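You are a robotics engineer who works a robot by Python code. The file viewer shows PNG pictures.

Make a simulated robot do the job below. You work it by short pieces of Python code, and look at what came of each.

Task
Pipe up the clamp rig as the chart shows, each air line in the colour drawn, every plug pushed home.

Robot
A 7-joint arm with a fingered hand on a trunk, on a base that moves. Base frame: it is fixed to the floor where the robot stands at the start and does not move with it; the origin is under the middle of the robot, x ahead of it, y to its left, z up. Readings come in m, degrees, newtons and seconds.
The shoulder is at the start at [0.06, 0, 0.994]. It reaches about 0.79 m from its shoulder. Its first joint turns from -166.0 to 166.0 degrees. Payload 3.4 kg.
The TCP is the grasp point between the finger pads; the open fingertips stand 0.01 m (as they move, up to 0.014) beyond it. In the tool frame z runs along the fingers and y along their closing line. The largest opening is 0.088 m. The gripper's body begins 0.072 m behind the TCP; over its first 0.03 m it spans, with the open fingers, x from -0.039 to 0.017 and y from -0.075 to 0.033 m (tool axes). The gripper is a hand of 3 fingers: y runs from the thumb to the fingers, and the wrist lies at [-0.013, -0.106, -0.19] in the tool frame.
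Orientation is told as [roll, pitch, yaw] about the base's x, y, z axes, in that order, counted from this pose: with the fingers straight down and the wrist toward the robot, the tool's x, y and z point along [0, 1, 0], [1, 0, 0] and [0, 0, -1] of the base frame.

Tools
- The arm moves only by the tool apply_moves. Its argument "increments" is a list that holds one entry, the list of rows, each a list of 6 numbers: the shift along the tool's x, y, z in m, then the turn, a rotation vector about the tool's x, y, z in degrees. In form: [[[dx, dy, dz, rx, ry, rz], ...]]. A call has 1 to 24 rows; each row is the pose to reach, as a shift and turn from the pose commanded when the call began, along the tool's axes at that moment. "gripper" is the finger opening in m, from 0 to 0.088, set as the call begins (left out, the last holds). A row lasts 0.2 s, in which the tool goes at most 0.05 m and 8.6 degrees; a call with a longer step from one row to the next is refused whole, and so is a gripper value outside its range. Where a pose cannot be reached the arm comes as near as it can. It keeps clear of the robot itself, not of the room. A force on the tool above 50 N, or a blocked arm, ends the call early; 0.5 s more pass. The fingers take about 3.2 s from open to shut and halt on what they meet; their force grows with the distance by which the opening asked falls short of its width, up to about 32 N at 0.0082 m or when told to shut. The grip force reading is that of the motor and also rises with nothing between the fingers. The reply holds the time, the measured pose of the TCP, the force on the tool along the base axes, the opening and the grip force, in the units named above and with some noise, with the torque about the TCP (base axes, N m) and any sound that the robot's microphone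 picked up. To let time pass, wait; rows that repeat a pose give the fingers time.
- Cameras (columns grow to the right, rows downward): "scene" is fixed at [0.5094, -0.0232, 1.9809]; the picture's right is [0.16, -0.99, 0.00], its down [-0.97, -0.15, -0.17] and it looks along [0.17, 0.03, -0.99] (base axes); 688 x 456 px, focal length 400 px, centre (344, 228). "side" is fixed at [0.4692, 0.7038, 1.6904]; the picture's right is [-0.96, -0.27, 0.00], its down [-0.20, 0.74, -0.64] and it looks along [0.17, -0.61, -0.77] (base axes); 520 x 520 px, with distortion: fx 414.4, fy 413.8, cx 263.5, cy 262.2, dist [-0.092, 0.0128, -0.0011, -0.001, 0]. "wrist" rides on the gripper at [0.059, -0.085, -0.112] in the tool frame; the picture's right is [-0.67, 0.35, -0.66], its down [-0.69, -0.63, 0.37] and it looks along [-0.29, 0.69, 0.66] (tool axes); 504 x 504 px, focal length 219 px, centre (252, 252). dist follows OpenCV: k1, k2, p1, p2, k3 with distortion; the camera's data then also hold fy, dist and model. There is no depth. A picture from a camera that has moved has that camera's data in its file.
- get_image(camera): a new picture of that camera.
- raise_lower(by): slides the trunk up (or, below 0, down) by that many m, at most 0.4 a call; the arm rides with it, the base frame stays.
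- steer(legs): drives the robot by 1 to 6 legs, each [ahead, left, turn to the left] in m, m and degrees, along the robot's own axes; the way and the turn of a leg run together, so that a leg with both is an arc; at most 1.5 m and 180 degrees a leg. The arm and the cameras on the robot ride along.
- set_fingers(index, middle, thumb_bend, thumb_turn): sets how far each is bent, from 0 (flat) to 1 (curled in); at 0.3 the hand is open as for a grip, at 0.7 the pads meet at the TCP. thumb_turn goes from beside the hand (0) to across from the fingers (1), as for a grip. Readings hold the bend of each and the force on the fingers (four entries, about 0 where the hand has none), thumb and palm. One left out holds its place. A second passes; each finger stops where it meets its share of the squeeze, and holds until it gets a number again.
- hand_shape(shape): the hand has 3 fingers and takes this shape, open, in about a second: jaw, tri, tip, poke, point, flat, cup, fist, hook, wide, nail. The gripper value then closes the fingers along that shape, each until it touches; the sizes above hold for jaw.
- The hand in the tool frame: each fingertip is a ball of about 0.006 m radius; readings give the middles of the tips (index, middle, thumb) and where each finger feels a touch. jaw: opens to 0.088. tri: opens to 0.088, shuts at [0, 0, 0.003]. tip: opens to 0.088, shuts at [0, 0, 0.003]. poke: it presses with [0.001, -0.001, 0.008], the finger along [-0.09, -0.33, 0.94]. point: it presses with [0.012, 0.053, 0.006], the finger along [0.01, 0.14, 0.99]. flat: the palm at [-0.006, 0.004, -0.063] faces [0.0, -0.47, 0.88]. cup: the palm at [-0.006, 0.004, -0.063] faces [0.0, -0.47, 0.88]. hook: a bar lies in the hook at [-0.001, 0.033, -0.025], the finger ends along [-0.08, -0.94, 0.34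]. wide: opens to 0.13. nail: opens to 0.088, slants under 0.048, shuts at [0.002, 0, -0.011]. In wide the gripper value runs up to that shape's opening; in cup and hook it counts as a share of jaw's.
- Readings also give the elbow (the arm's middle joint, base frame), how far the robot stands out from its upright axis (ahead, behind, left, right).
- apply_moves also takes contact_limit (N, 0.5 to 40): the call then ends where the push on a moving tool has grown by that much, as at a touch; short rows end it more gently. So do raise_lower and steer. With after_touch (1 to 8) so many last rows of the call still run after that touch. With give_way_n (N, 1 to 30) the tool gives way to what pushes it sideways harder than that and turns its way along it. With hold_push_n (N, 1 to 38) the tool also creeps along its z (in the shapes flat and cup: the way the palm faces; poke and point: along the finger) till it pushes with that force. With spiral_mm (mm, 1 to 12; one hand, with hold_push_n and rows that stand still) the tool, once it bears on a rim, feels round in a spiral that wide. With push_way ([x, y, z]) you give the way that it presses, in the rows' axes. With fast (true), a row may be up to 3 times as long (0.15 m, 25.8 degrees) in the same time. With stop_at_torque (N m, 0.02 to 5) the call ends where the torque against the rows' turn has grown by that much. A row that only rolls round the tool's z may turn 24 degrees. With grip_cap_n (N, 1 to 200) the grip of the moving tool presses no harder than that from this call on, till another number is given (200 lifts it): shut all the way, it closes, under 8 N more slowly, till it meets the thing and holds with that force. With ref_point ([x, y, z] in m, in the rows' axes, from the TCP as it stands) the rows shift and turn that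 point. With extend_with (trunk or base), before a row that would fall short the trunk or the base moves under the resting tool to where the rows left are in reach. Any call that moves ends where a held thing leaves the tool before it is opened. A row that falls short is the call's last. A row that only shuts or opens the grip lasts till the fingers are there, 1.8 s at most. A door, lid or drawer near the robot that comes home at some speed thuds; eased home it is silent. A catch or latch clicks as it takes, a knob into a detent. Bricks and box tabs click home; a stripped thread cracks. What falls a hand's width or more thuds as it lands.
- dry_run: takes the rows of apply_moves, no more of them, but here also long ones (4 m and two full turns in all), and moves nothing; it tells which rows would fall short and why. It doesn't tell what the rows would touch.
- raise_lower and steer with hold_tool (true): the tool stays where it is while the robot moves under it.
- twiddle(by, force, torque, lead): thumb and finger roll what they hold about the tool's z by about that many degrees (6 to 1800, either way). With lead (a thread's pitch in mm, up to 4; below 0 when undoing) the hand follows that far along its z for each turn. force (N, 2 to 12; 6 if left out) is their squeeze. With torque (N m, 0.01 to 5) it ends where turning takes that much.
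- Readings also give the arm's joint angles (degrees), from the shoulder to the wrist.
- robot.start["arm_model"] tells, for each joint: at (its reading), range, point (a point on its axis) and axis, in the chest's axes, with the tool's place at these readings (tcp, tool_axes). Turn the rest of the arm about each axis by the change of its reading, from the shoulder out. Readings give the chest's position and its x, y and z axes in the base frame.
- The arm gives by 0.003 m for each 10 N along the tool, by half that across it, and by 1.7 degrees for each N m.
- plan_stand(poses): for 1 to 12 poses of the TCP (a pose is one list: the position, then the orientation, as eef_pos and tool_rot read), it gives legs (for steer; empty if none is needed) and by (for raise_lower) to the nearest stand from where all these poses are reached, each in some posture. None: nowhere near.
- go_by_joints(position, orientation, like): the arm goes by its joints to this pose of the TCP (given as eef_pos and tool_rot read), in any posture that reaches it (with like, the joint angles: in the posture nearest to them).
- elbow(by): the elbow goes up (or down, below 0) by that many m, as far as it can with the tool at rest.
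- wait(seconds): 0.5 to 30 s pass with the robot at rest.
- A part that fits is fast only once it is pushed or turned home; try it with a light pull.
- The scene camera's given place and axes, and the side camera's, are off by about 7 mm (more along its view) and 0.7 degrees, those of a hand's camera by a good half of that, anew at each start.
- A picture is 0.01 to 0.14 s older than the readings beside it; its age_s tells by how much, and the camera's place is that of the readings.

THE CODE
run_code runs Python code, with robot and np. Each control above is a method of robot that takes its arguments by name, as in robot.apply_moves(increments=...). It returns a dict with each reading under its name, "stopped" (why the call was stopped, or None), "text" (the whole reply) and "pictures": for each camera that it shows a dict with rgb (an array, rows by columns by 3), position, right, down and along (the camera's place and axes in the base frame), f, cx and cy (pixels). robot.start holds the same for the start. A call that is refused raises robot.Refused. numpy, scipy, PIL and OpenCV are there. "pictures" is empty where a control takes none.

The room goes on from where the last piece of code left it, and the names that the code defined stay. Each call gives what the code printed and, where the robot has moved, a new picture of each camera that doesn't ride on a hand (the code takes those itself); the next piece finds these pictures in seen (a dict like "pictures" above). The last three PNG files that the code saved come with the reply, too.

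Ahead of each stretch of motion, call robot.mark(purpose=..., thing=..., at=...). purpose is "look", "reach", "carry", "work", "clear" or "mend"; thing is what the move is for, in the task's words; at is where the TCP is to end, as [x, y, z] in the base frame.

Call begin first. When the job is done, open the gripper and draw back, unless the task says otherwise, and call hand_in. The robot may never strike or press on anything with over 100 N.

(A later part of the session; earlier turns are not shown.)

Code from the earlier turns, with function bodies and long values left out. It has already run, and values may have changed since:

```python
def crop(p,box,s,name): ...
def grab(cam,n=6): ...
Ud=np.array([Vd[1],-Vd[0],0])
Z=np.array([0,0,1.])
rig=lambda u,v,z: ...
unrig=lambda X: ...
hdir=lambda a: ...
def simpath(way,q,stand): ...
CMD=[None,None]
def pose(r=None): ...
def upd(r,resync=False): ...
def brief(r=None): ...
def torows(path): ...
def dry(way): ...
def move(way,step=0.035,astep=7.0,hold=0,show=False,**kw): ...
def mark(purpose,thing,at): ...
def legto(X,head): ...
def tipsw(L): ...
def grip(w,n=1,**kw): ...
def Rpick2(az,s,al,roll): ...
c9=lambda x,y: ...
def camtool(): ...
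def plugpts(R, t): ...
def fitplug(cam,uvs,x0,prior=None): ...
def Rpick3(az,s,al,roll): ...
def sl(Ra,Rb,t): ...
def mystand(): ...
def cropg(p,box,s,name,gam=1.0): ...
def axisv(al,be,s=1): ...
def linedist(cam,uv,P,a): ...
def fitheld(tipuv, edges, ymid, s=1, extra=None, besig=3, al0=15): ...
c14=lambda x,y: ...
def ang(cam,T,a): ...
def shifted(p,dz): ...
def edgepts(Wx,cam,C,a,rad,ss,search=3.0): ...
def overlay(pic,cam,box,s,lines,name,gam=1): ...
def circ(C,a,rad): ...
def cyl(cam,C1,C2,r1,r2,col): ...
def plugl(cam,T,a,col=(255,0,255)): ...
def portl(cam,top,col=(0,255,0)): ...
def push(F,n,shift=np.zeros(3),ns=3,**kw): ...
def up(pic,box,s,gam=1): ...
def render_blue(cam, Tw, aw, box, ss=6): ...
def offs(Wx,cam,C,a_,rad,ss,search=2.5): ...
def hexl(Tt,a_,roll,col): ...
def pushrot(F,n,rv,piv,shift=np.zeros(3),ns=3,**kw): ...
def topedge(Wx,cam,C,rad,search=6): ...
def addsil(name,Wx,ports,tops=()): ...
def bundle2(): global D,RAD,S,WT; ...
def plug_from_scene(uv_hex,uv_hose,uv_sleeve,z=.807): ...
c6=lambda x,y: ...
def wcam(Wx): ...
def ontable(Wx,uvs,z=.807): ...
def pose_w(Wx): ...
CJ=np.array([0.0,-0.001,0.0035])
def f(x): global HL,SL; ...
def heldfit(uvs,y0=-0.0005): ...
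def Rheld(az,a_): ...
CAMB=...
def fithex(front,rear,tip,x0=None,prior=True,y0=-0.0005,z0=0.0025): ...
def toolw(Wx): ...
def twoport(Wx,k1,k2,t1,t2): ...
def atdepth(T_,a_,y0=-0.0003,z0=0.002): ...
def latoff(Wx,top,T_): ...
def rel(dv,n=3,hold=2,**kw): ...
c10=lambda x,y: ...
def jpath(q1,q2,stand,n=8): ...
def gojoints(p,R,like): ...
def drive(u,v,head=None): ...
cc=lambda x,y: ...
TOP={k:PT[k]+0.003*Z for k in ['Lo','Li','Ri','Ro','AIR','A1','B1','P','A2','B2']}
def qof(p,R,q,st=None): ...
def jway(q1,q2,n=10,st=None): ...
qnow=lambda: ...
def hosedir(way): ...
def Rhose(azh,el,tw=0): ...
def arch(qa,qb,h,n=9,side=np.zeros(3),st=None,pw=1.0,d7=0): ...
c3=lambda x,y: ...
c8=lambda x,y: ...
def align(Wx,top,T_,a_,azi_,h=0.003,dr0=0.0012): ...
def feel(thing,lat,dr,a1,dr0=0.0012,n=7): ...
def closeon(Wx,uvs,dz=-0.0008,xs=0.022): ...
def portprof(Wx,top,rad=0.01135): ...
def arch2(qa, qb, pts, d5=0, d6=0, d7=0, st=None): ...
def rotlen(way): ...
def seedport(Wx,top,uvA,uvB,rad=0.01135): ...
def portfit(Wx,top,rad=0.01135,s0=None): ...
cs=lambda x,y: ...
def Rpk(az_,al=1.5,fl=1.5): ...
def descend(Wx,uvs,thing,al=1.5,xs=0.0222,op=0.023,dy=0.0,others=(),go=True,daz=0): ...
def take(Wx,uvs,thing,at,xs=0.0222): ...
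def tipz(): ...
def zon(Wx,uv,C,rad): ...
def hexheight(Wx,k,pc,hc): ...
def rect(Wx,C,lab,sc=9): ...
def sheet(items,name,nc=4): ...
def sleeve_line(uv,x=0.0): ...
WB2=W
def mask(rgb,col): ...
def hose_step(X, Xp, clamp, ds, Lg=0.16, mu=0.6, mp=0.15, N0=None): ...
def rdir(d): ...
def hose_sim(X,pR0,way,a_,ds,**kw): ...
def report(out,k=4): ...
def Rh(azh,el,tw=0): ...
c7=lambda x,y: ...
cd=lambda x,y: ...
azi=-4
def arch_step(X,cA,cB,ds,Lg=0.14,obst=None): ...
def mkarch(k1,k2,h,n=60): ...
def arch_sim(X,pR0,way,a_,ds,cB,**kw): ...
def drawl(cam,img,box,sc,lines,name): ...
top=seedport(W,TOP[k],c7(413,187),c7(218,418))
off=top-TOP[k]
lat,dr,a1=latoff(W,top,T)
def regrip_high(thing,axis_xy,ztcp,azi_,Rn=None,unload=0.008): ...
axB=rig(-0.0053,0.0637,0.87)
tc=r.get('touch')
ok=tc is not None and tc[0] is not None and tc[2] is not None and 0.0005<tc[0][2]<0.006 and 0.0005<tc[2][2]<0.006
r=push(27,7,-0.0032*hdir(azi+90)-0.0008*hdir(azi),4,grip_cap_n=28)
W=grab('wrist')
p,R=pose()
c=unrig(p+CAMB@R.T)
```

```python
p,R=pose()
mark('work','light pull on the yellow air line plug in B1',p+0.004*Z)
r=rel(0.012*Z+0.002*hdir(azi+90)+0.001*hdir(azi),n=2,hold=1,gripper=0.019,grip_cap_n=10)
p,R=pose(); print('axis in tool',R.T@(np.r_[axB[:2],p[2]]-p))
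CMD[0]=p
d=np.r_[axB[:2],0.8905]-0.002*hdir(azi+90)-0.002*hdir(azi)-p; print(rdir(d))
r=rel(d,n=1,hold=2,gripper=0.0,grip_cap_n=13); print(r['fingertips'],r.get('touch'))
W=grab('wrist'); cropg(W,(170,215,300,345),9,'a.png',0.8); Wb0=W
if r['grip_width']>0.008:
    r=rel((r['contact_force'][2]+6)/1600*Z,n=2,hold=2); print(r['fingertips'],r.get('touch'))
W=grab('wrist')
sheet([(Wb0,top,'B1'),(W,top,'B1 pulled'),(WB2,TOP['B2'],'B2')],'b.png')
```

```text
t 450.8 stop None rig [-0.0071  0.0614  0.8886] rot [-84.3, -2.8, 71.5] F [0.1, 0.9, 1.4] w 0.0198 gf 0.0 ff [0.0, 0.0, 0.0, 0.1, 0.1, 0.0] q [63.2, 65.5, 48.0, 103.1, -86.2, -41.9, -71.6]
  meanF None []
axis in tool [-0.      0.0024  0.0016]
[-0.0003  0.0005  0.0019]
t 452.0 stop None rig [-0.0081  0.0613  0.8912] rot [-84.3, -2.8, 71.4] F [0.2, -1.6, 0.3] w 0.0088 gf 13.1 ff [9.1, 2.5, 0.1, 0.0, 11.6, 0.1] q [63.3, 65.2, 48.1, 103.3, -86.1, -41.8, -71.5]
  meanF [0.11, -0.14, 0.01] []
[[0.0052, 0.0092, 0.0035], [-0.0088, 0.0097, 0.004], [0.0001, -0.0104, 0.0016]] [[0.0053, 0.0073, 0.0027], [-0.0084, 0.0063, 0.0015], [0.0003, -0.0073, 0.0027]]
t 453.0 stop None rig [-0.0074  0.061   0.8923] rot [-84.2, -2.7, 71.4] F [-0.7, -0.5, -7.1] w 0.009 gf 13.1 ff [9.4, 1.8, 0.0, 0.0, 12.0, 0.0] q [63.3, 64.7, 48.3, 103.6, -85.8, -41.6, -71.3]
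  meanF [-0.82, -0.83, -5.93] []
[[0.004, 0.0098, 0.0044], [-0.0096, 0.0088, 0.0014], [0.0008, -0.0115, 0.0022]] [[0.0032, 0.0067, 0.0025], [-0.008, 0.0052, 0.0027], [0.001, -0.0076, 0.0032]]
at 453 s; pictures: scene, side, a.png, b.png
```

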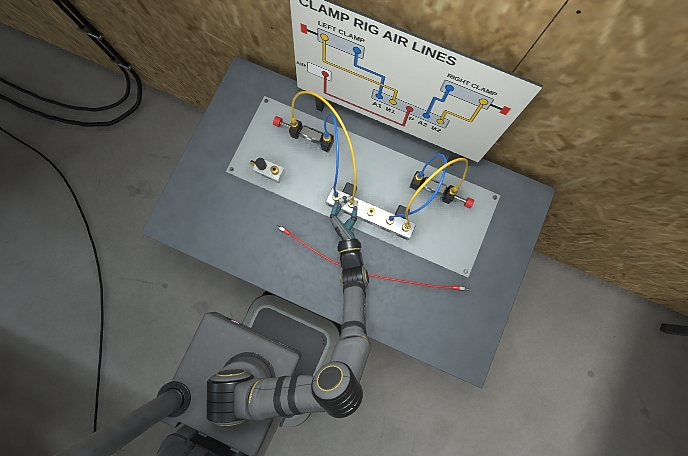

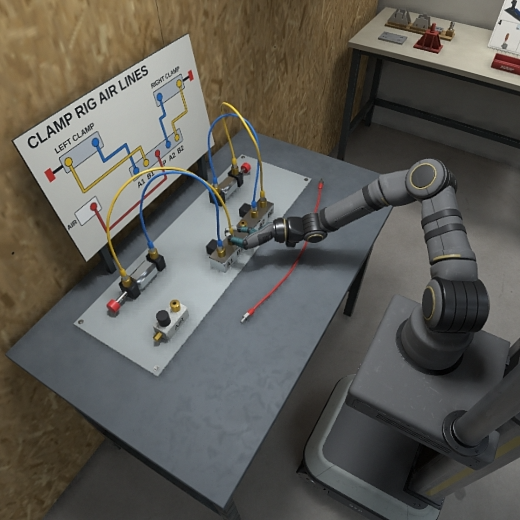

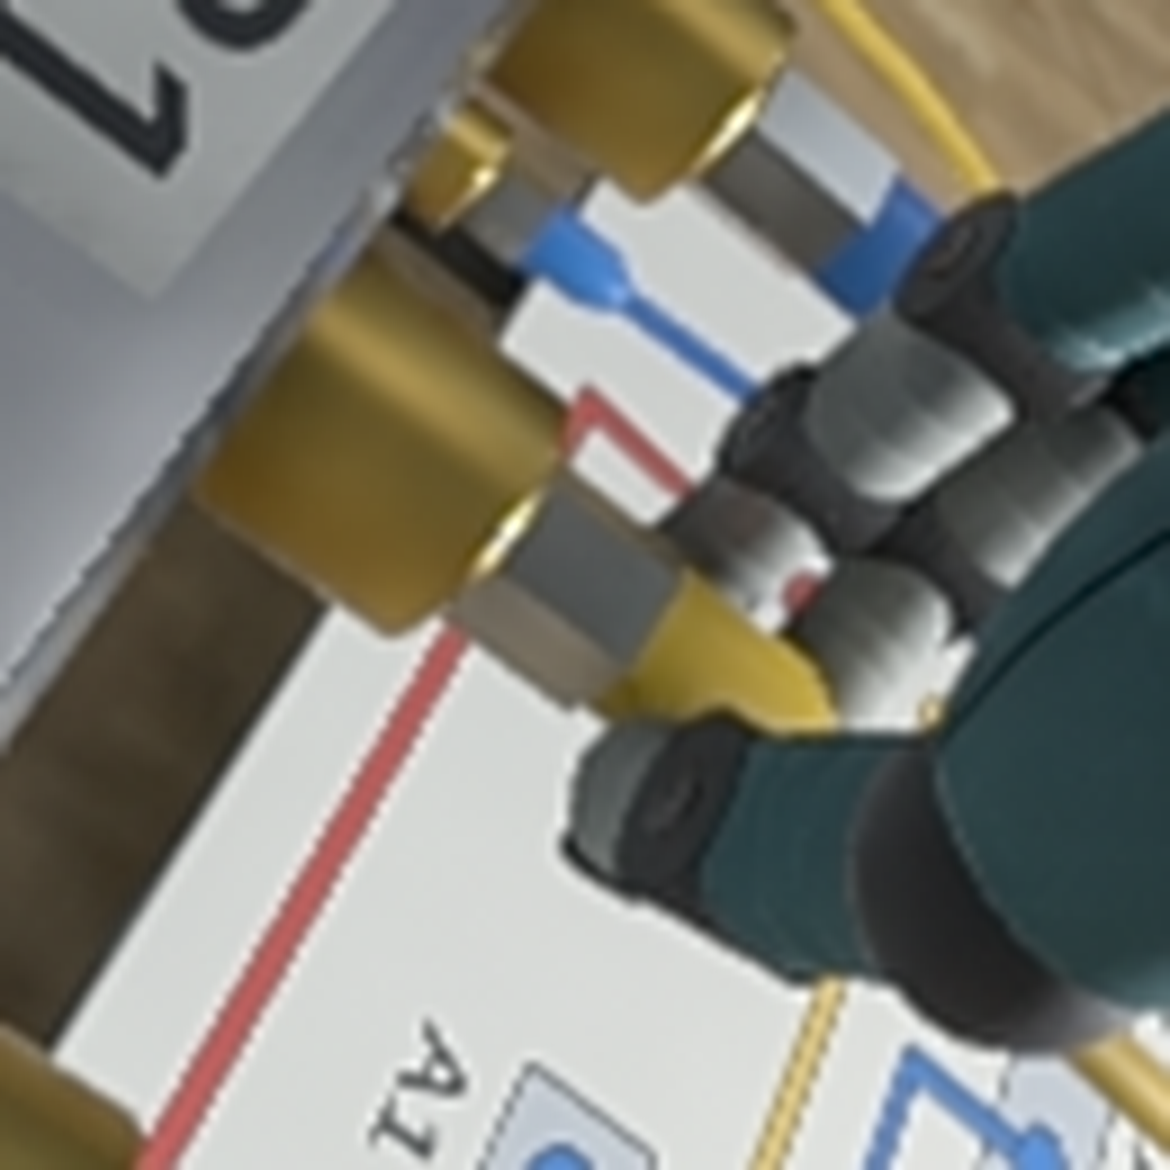

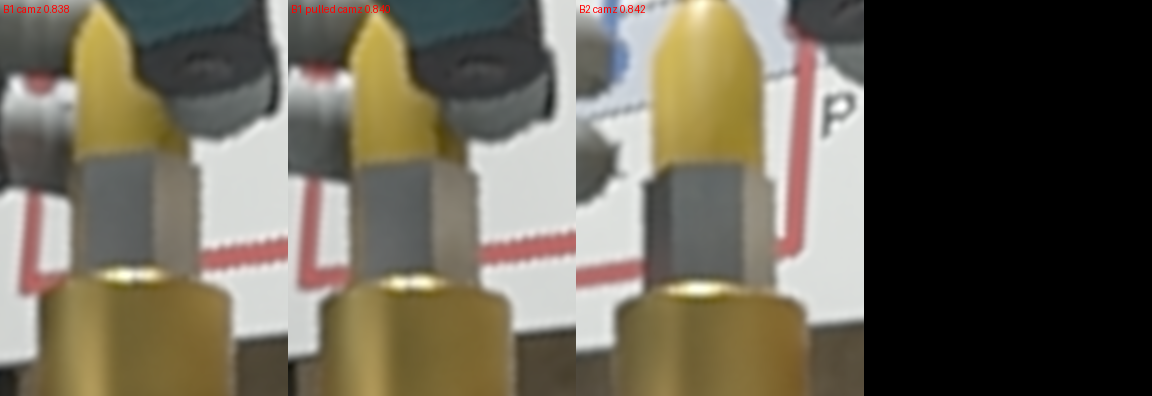

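```python
p,R=pose()
mark('clear','yellow air line plug in B1',p-0.025*hdir(azi))
r=rel(-0.002*Z,n=1,hold=1,gripper=0.028,grip_cap_n=10)
WB1=grab('wrist'); topB1=top.copy()
CMD[0]=pose()[0]; p,R=CMD
axA=axB+TOP['A1']-TOP['B1']; print(unrig(axA))
tgt=np.r_[axA[:2],0.896]-0.0025*hdir(azi+90)-0.0018*hdir(azi)
mark('reach','blue air line plug in A1',tgt)
way=[(p-0.027*hdir(azi)+0.003*Z,R),((p+tgt)/2-0.036*hdir(azi)+0.002*Z,R),(tgt-0.027*hdir(azi),R),(tgt,R)]
o=simpath([pose()]+way,qnow(),mystand()); print(o[0],o[1],o[2])
r=move(way,step=0.012,astep=3,hold=1)
W=grab('wrist'); cropg(W,(170,215,300,345),9,'a.png',0.8)
k='A1'; top=TOP[k]+off
sheet([(WB1,topB1,'B1'),(W,top,'A1'),(WB2,TOP['B2'],'B2')],'b.png')
p,R=pose(); print('tgt-p',rdir(tgt-p))
tp=twoport(W,k,'B1',top,TOP['B1']+off)
print('port axis in tool',R.T@(tp+0.0008*hdir(a1)+(p[2]-tp[2])*Z-p))
```

```text
t 454.1 stop None rig [-0.0075  0.0612  0.8924] rot [-84.4, -2.8, 71.5] F [1.0, -0.2, -0.4] w 0.0285 gf 0.0 ff [0.0, 0.0, 0.1, 0.1, 0.1, 0.0] q [63.2, 64.9, 48.2, 103.4, -85.9, -41.8, -71.4]
  meanF None []
[-0.0052  0.1136  0.87  ]
[ 61.1649  65.9746  52.4002 108.7034 -73.7351 -38.3429 -84.9462] 31.396156465989748 7.257561866406411e-05
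t 456.7 stop None rig [-0.0068  0.1112  0.8963] rot [-84.3, -2.7, 71.4] F [0.3, 0.2, -0.9] w 0.0286 gf 0.0 ff [0.0, 0.0, 0.0, 0.1, 0.0, 0.1] q [60.4, 65.6, 51.5, 107.9, -74.7, -39.0, -83.0]
   off cmd [ 0.0003 -0.0002  0.0003] [0.2536 0.1249 0.3249]
tgt-p [-0.0003  0.0001 -0.0003]
A1 by pair [-0.0048  0.113 ] by width [-0.0064  0.1121  0.87  ] B1 [-0.0076  0.0625  0.87  ] dia 0.022984579175766427 0.023192606177382384 [3.72 3.13 6.12 3.48]
port axis in tool [-0.0001  0.0025  0.0025]
at 457 s; pictures: scene, side, a.png, b.png
```

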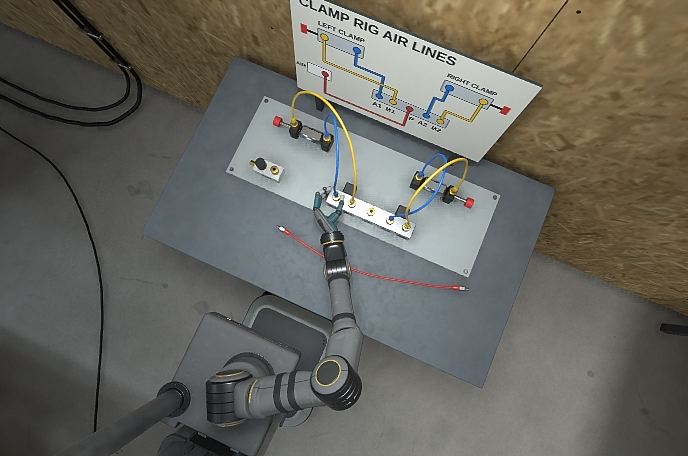

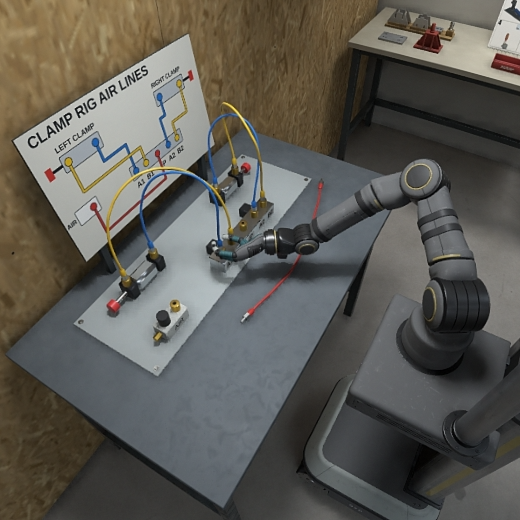

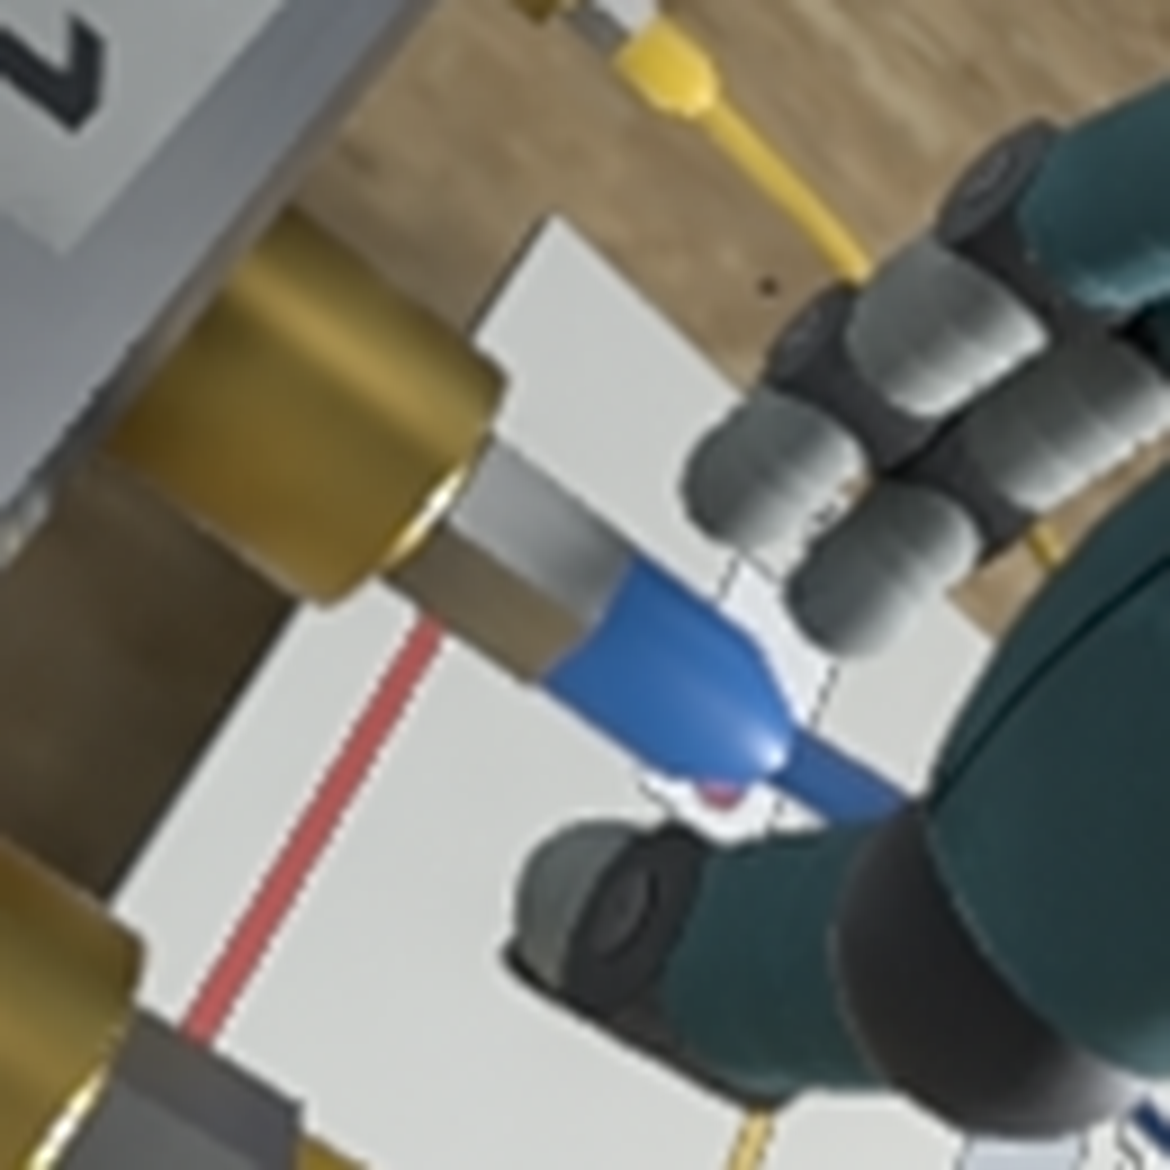

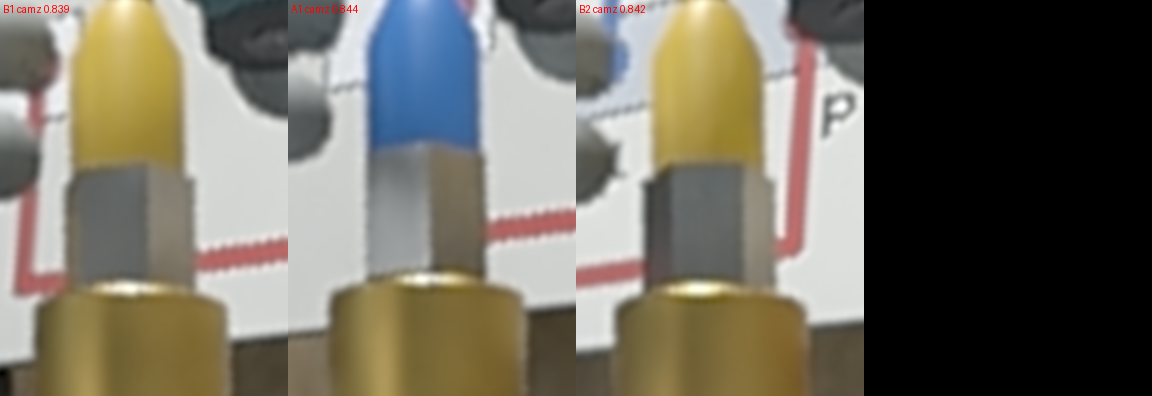

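```python
WA0=W
CMD[0]=pose()[0]
r=rel(0.0005*Z,n=1,hold=2,gripper=0.0,grip_cap_n=10); print(r['fingertips'],r.get('touch'))
tc=r.get('touch')
ok=tc is not None and tc[0] is not None and tc[2] is not None and 0.0005<tc[0][2]<0.006 and 0.0005<tc[2][2]<0.006
if ok:
    p,R=pose()
    mark('work','press the blue air line plug fully home in A1',p-0.004*Z)
    r=push(21,9,-0.001*hdir(azi+90),4,grip_cap_n=22)
    print(r['fingertips'],r['torque'],[l for l in r['text'].split('\n') if 'heard' in l])
W=grab('wrist'); cropg(W,(170,215,300,345),9,'a.png',0.8)
sheet([(WA0,top,'A1 before'),(W,top,'A1'),(WB2,TOP['B2'],'B2')],'b.png')
```

```text
t 458.7 stop None rig [-0.0083  0.1108  0.8981] rot [-84.3, -2.7, 71.3] F [-1.8, -1.1, 0.6] w 0.0074 gf 10.4 ff [4.5, 1.0, 0.1, 0.0, 10.1, 0.1] q [60.5, 65.3, 51.6, 108.2, -74.5, -38.9, -83.2]
  meanF [-1.15, -0.7, 0.2] []
[[0.0051, 0.0091, 0.003], [-0.01, 0.0046, 0.0037], [0.0003, -0.0123, 0.0019]] [[0.0052, 0.0061, 0.0024], [-0.0067, 0.0019, 0.0027], [-0.0001, -0.01, 0.004]]
t 460.7 stop None rig [-0.008   0.113   0.8931] rot [-85.3, -3.1, 71.7] F [1.4, 3.2, 19.1] w 0.0027 gf 21.5 ff [13.0, 15.1, 0.0, 0.1, 22.8, 0.0] q [59.8, 66.9, 50.7, 107.1, -75.2, -40.3, -83.8]
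  meanF [1.05, 2.13, 18.08] touch [[0.006, 0.0052, 0.0019], [-0.0068, 0.0029, 0.0051], [-0.0029, -0.009, 0.0035]] | []
[[0.0073, 0.0076, 0.0033], [-0.0084, 0.0059, 0.0056], [-0.0031, -0.0118, 0.0015]] [0.05, -0.12, 0.0] []
at 461 s; pictures: scene, side, a.png, b.png
```

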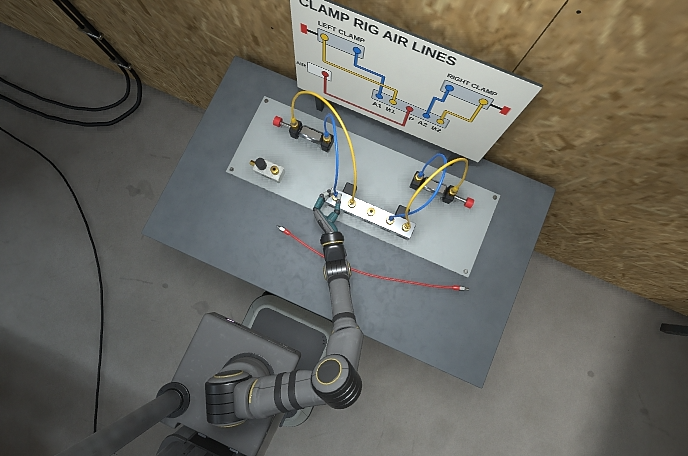

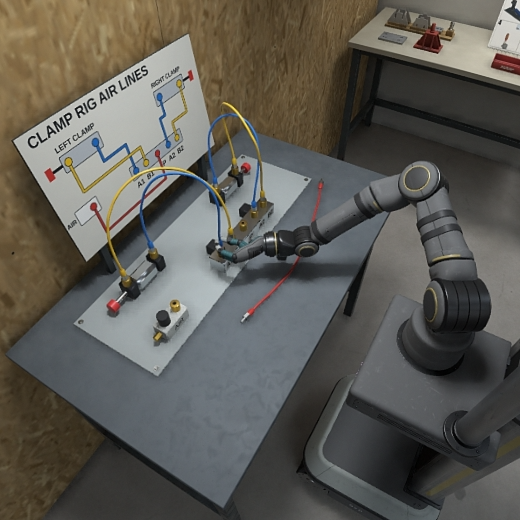

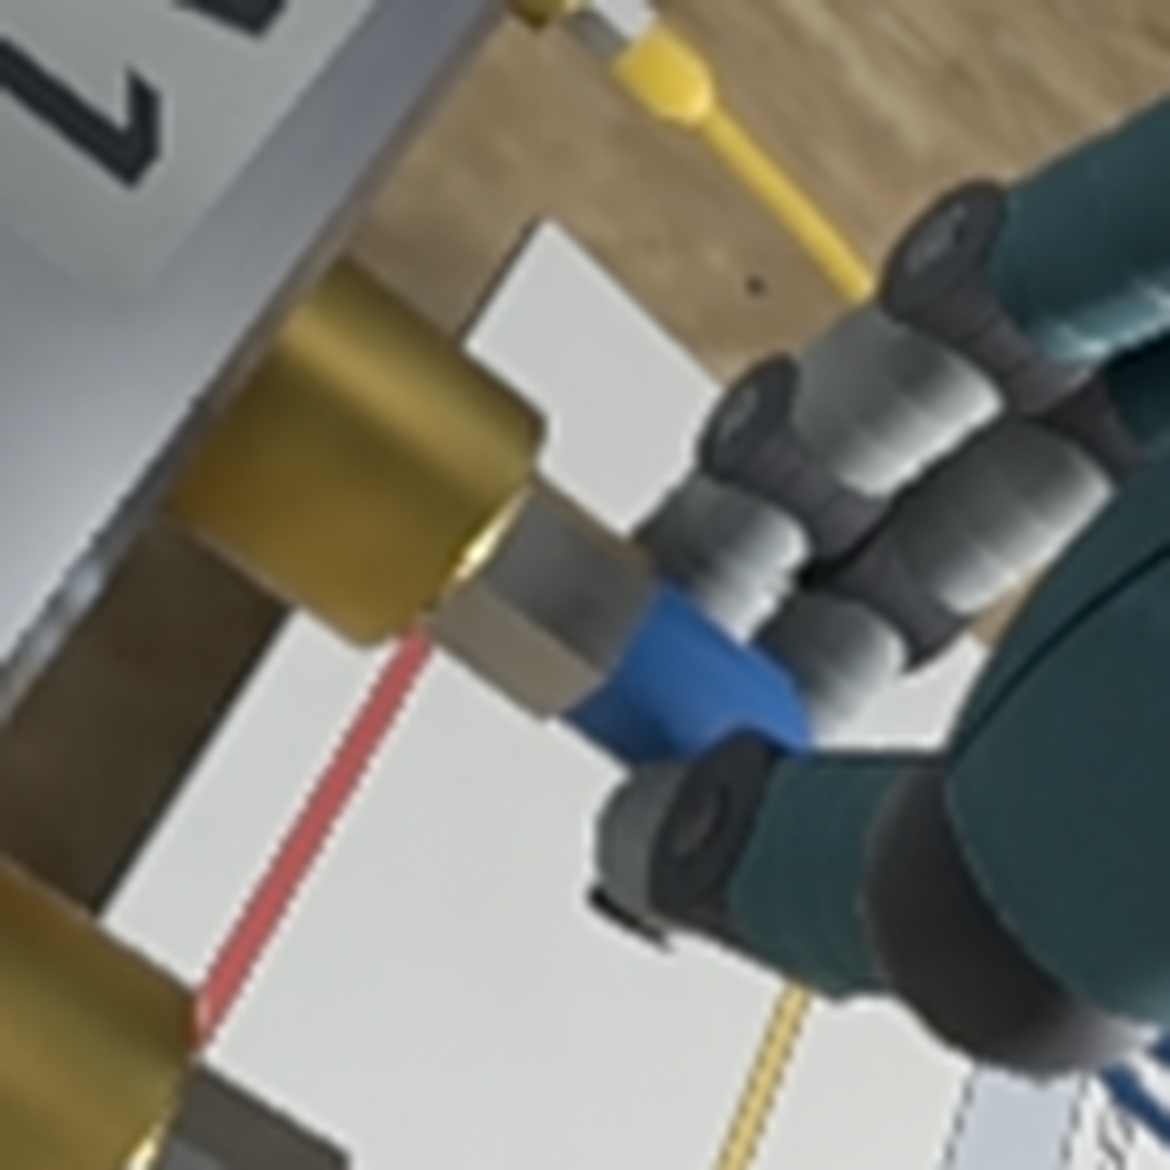

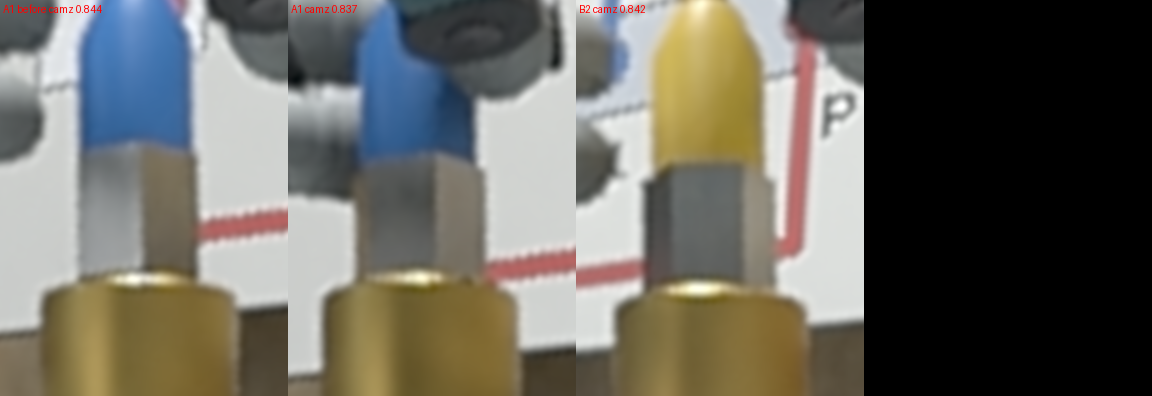

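```python
p,R=pose()
mark('clear','blue air line plug in A1',p-0.04*hdir(azi))
r=rel(0.007*Z+0.001*hdir(azi+90),n=2,hold=1,gripper=0.03,grip_cap_n=10)
WA1=grab('wrist'); topA1=top.copy()
CMD[0]=pose()[0]; p,R=CMD
B=p-0.038*hdir(azi)+0.008*Z
azi=-10; k='Lo'; Rn=Rheld(azi,axisv(5.5,-2.5)); axL=rig(0.1446,0.316,0.8755)
tgt=np.r_[axL[:2],0.8965]-0.0025*hdir(azi+90)-0.002*hdir(azi)
way=[(B,R),(rig(-0.03,0.22,0.935),sl(R,Rn,0.5)),(rig(0.05,0.305,0.93),Rn),(rig(0.108,0.3165,0.903),Rn),(tgt-0.012*hdir(azi),Rn)]
o=simpath([pose()]+way,qnow(),mystand()); print(o[0],o[1],o[2]); print(o[3][::2].round(0))
for pp,RR in way+[(tgt,Rn)]: 
    c=unrig(pp+CAMB@RR.T); print(unrig(pp),c.min(0),c.max(0))
sheet([(WA0,top,'A1 before'),(WA1,top,'A1'),(WB2,TOP['B2'],'B2')],'b.png')
```

```text
t 461.9 stop None rig [-0.0071  0.1119  0.8912] rot [-84.3, -2.7, 71.5] F [-0.5, -0.4, 0.3] w 0.0294 gf 0.1 ff [0.1, 0.1, 0.0, 0.0, 0.1, 0.0] q [59.9, 66.2, 50.7, 107.6, -74.7, -39.5, -83.5]
  meanF None []
[  14.4569   81.7913   54.7546   64.9186  -32.6896  -28.1394 -113.4112] 24.220923186272714 0.00017499230072342534
[[  66.   62.   52.  118.  -70.  -42.  -90.]
 [  57.   59.   58.  123.  -45.  -43. -107.]
 [  40.   60.   57.  114.  -26.  -45. -118.]
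 [  25.   68.   55.   94.  -20.  -40. -121.]
 [  14.   82.   55.   65.  -33.  -28. -113.]]
[-0.045   0.1146  0.8992] [-0.1992  0.011   0.8255] [-0.1594  0.0504  0.862 ]
[-0.03   0.22   0.935] [-0.1882  0.1235  0.8613] [-0.1488  0.163   0.8978]
[0.05  0.305 0.93 ] [-0.1118  0.2159  0.8563] [-0.0729  0.2553  0.8928]
[0.108  0.3165 0.903 ] [-0.0538  0.2274  0.8293] [-0.0149  0.2668  0.8658]
[0.1304 0.316  0.8965] [-0.0314  0.2269  0.8228] [0.0075 0.2663 0.8593]
[0.1422 0.3139 0.8965] [-0.0196  0.2248  0.8228] [0.0193 0.2642 0.8593]
at 462 s; pictures: scene, side, b.png
```

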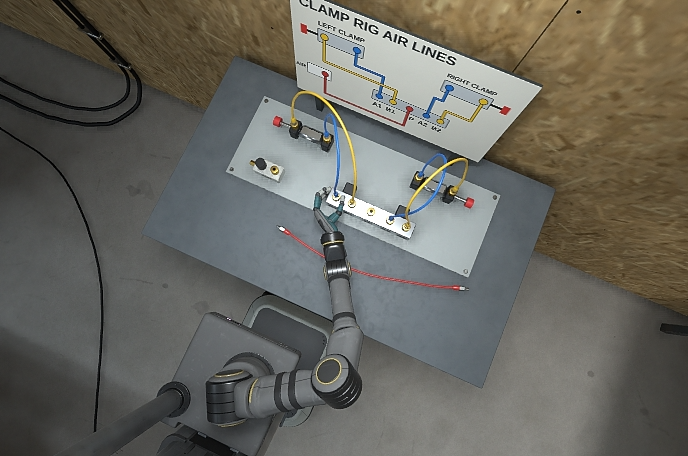

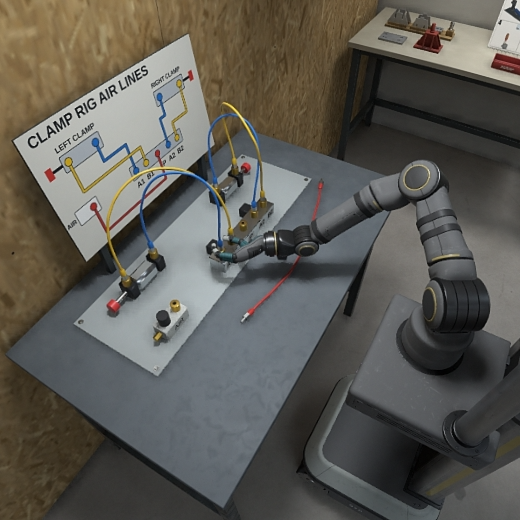

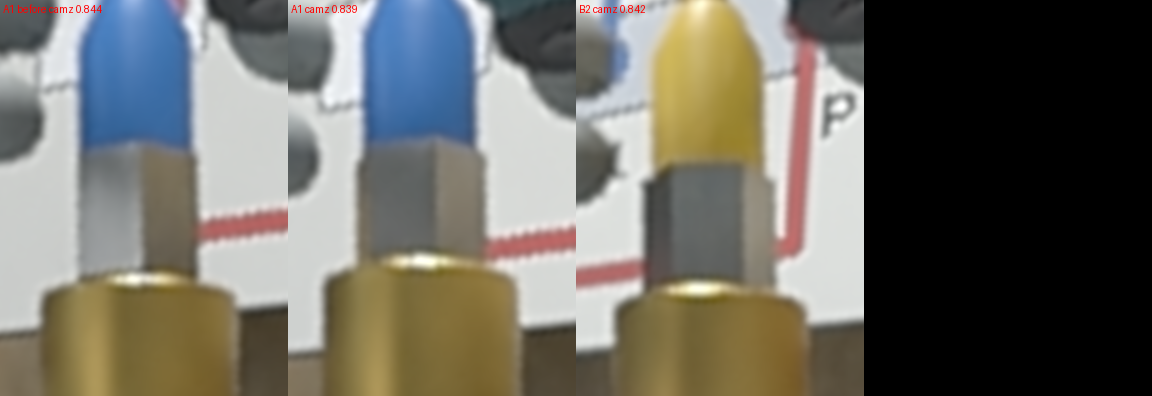

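```python
Sx=grab('scene'); crop(Sx,(265,212,325,262),16,'s.png')
shR=rig(-0.149,0.227,0.807); azR=79
RgR=Rpk(azR); GR=shR-.022*hdir(azR)-RgR@CJ; GR[2]=0.8115; HR_=GR+0.035*Z
RA=Rheld(-5,axisv(4,-2)); GA=TOP['AIR']+0.012*Z-RA@np.array([0.0368,0.002,0.0035])
w2=[(tgt,Rn),(tgt-0.04*hdir(azi)+0.03*Z,Rn),(rig(0.02,0.29,0.965),sl(Rn,RgR,0.3)),(rig(-0.09,0.235,0.925),sl(Rn,RgR,0.75)),(HR_,RgR)]
w3=[(GR,RgR),(rig(-0.11,0.25,0.92),sl(RgR,RA,0.4)),(GA+0.035*Z-0.03*Ud,sl(RgR,RA,0.9)),(GA,RA)]
def chain(q):
    o=simpath(w2,q,mystand()); print(o[0],o[1],o[2]); print(o[3][::3].round(0))
    o=simpath(w3,o[0],mystand()); print(o[0],o[1],o[2]); print(o[3][::3].round(0))
o=simpath([pose()]+way+[(tgt,Rn)],qnow(),mystand()); print(o[0]); chain(o[0])
print('--- elbow up'); chain(np.array([-9,71,9,58,-24,-37,-73.]))
```

```text
[  13.013    83.7461   55.5917   59.7008  -36.2542  -25.424  -110.7281]
[ 52.913   63.7028  81.1395 126.1965  68.5261 -64.7071 -84.6279] 20.803508839432467 7.829153913367565e-05
[[  18.   74.   55.   76.  -23.  -32. -119.]
 [  23.   62.   58.   95.    3.  -43. -123.]
 [  26.   56.   64.  103.   23.  -51. -121.]
 [  30.   53.   70.  109.   39.  -57. -116.]
 [  36.   53.   77.  113.   52.  -62. -109.]
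 [  42.   55.   82.  118.   62.  -66. -102.]
 [  49.   59.   83.  123.   68.  -66.  -92.]]
[  27.6865   58.9409   49.1987  110.1559  -26.9374  -49.6178 -112.5299] 18.445882510736 8.776549349567447e-05
[[  49.   63.   77.  127.   61.  -65.  -83.]
 [  44.   55.   80.  128.   55.  -67.  -92.]
 [  40.   49.   76.  129.   42.  -66.  -99.]
 [  35.   47.   69.  128.   25.  -63. -105.]
 [  31.   48.   61.  124.    4.  -57. -111.]
 [  28.   59.   49.  110.  -27.  -50. -113.]]
--- elbow up
[ -4.3988  18.5856  12.5571 126.1702  96.7374 -17.805  -75.7813] 20.829841767514992 0.00018930863733242282
[[-10.  58.   9.  77. -18. -41. -79.]
 [-10.  43.  12.  95.   3. -41. -82.]
 [-12.  34.  13. 103.  25. -38. -82.]
 [-13.  27.  13. 109.  45. -35. -83.]
 [-13.  21.  14. 113.  64. -32. -84.]
 [-10.  17.  14. 118.  83. -28. -86.]
 [ -7.  16.  14. 123.  95. -23. -83.]]
[-14.2531  42.8063   1.3235 110.1517 -19.0712 -62.0109 -78.3226] 18.44815080963079 6.23608412232536e-05
[[-10.  22.  10. 127.  76. -21. -59.]
 [-15.  16.  11. 128.  66. -30. -65.]
 [-17.  16.  12. 129.  48. -39. -67.]
 [-18.  21.  11. 128.  27. -48. -70.]
 [-17.  27.   7. 124.   6. -55. -75.]
 [-14.  43.   1. 110. -19. -62. -78.]]
at 462 s; pictures: s.png
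```

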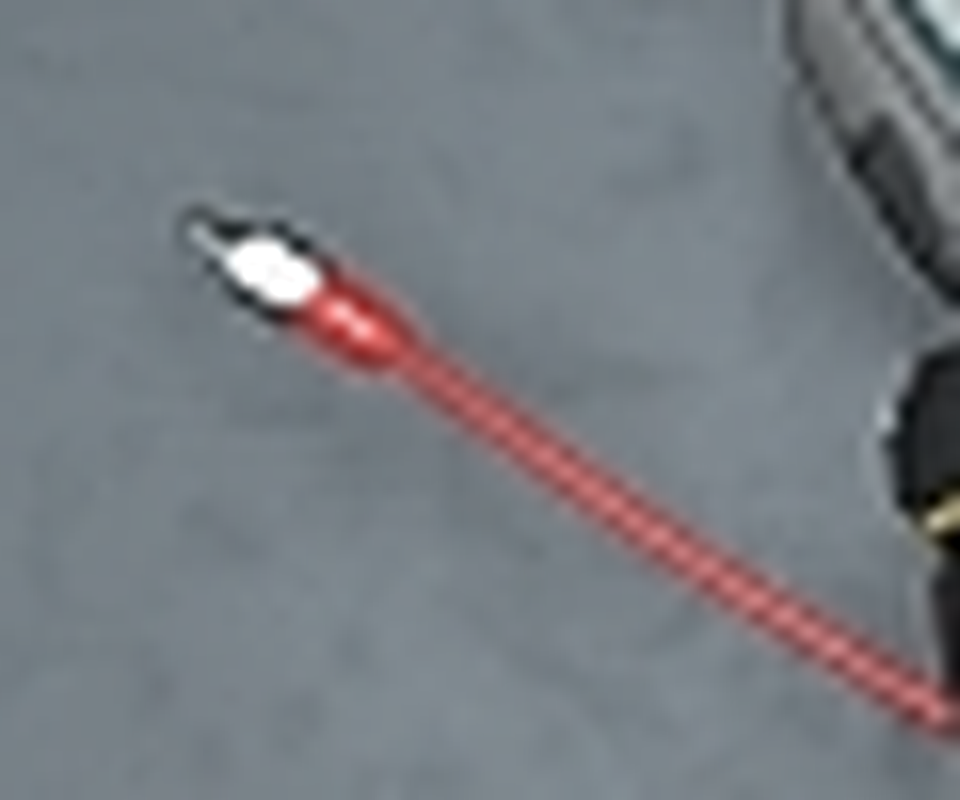

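```python
r=move(way[:1],step=0.022)
mark('reach','yellow air line plug in the left clamp outer port',tgt)
r=move(way[1:4]+[(tgt-0.005*hdir(azi),Rn)],step=0.028,astep=5,hold=1)
W=grab('wrist'); cropg(W,(170,215,300,345),9,'a.png',0.8)
p,R=pose(); print('tgt-p',rdir(tgt-p))
top=rig(0.1435,0.3155,0.8755); off=top-TOP['Lo']
try:
    tp=twoport(W,'Lo','Li',top,TOP['Li']+off)
    print('port axis in tool',R.T@(tp+0.0008*hdir(26)+(p[2]-tp[2])*Z-p))
except Exception as e: print(e)
```

```text
t 463.0 stop None rig [-0.0448  0.1145  0.9   ] rot [-84.3, -2.8, 71.4] F [-0.6, -0.6, -0.2] w 0.0302 gf 0.2 ff [0.1, 0.1, 0.1, 0.0, 0.1, 0.0] q [65.2, 61.6, 51.4, 117.6, -71.6, -42.2, -87.7]
   off cmd [ 0.0002 -0.0002  0.0008] [0.3483 0.0927 0.3251]
t 467.0 stop None rig [0.1371 0.3155 0.8976] rot [-84.1, -2.6, 65.4] F [0.1, -0.4, 0.1] w 0.0302 gf 0.0 ff [0.0, 0.1, 0.0, 0.1, 0.0, 0.1] q [13.6, 81.5, 54.0, 62.5, -34.6, -26.2, -109.9]
   off cmd [0.     0.0008 0.0011] [0.2582 0.321  0.3337]
tgt-p [ 0.0051 -0.0016 -0.0011]
Lo by pair [0.1435 0.3169] by width [0.1428 0.3166 0.8755] Li [0.1419 0.2119 0.8755] dia 0.022810970034309815 0.022908144320413725 [ 1.74  5.49 11.13  2.42]
port axis in tool [-0.0005  0.003   0.0066]
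at 467 s; pictures: scene, side, a.png
```

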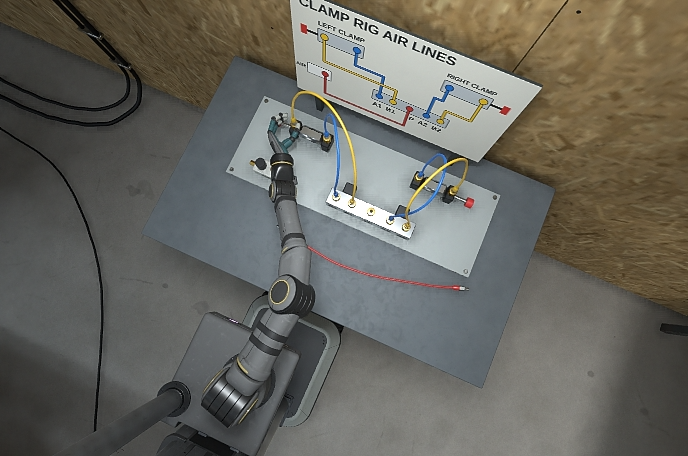

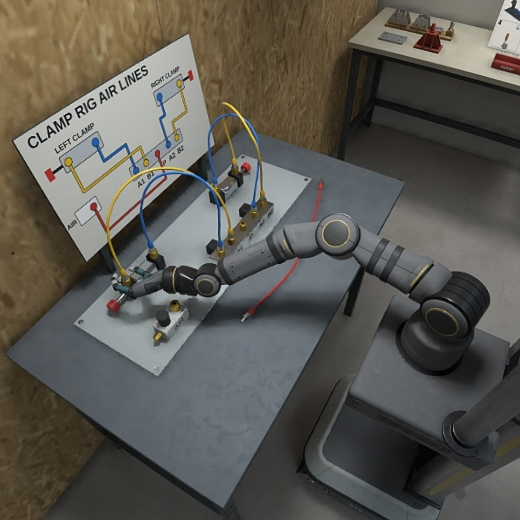

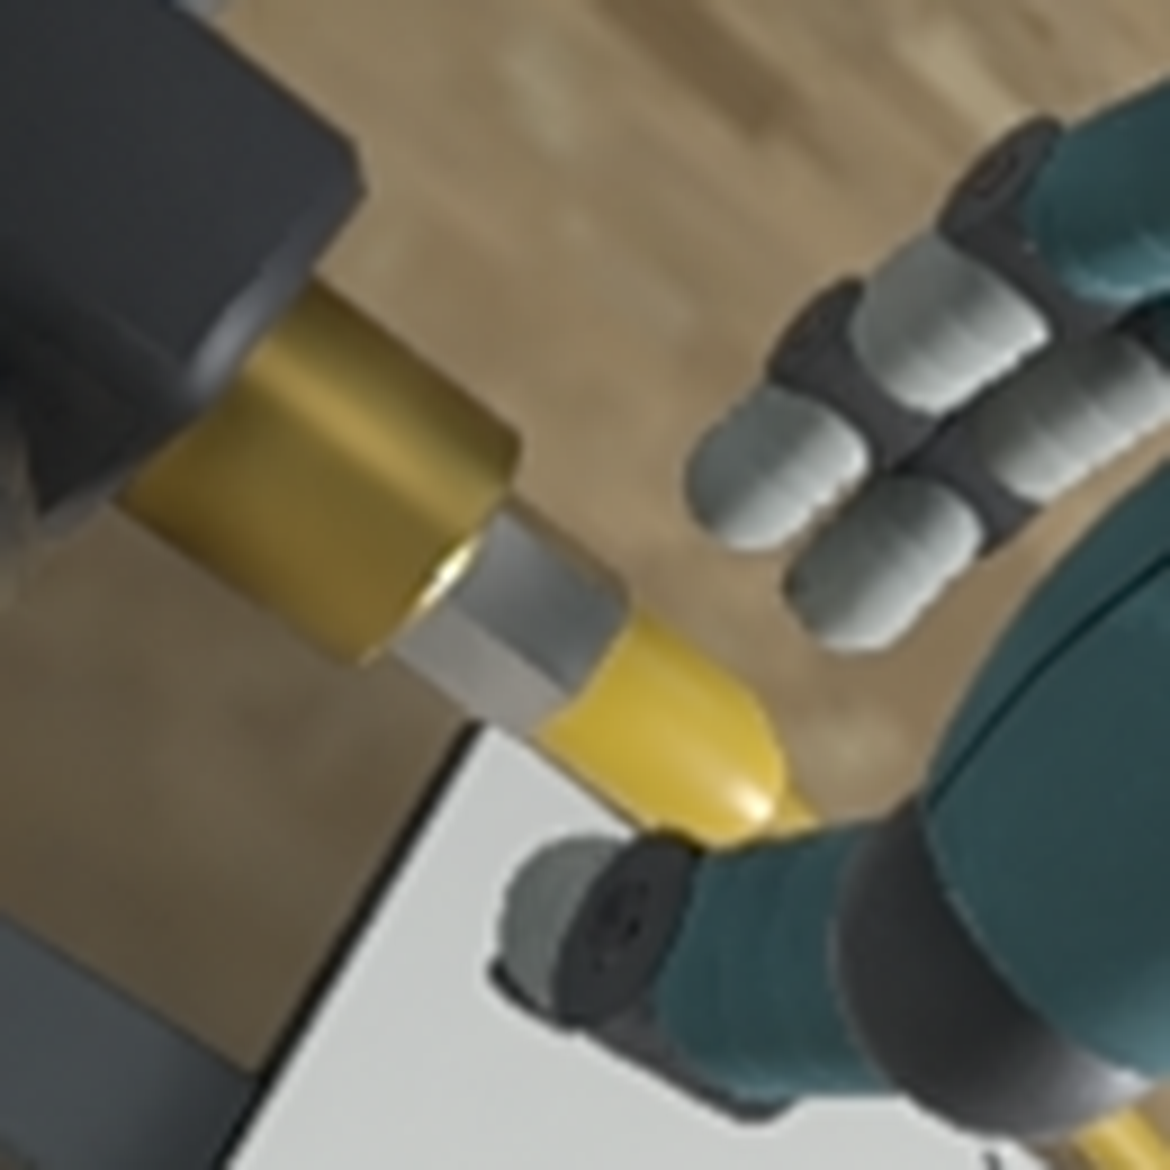

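```python
CMD[0]=pose()[0]; p,R=CMD
mark('work','light pull on the yellow air line plug in the left clamp outer port',tgt)
r=rel(0.0045*hdir(azi)-0.0008*Z,n=1,hold=2,gripper=0.0,grip_cap_n=13); print(r['fingertips'],r.get('touch'))
W=grab('wrist'); cropg(W,(170,215,300,345),9,'a.png',0.8); Wb0=W
if r['grip_width']>0.007:
    r=rel((r['contact_force'][2]+6)/1600*Z,n=2,hold=2); print(r['fingertips'],r.get('touch'))
W=grab('wrist')
sheet([(Wb0,top,'Lo'),(W,top,'Lo pulled'),(WB2,TOP['B2'],'B2')],'b.png')
```

```text
t 468.2 stop None rig [0.1413 0.3141 0.8966] rot [-84.1, -2.6, 65.4] F [1.6, 0.5, 0.9] w 0.0087 gf 13.1 ff [6.1, 2.5, 0.0, 0.0, 7.5, 0.0] q [13.2, 82.4, 54.3, 60.6, -36.4, -25.4, -108.7]
  meanF [0.29, 0.51, 0.47] []
[[0.0062, 0.01, 0.0043], [-0.0087, 0.0102, 0.0026], [0.001, -0.0114, 0.0021]] [[0.0055, 0.0072, 0.002], [-0.0082, 0.0059, 0.0023], [0.0011, -0.0068, 0.0039]]
t 469.1 stop None rig [0.142  0.3151 0.8973] rot [-83.9, -2.6, 65.5] F [0.7, 0.3, -6.7] w 0.0088 gf 12.8 ff [9.1, 2.6, 0.1, 0.1, 11.9, 0.0] q [13.3, 81.8, 54.2, 61.0, -35.7, -25.2, -108.9]
  meanF [-0.22, -0.28, -5.42] []
[[0.0062, 0.01, 0.0043], [-0.0099, 0.0085, 0.0031], [0.0024, -0.011, 0.0021]] [[0.0053, 0.0068, 0.0034], [-0.0078, 0.0048, 0.002], [0.002, -0.0065, 0.0027]]
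at 469 s; pictures: scene, side, a.png, b.png
```

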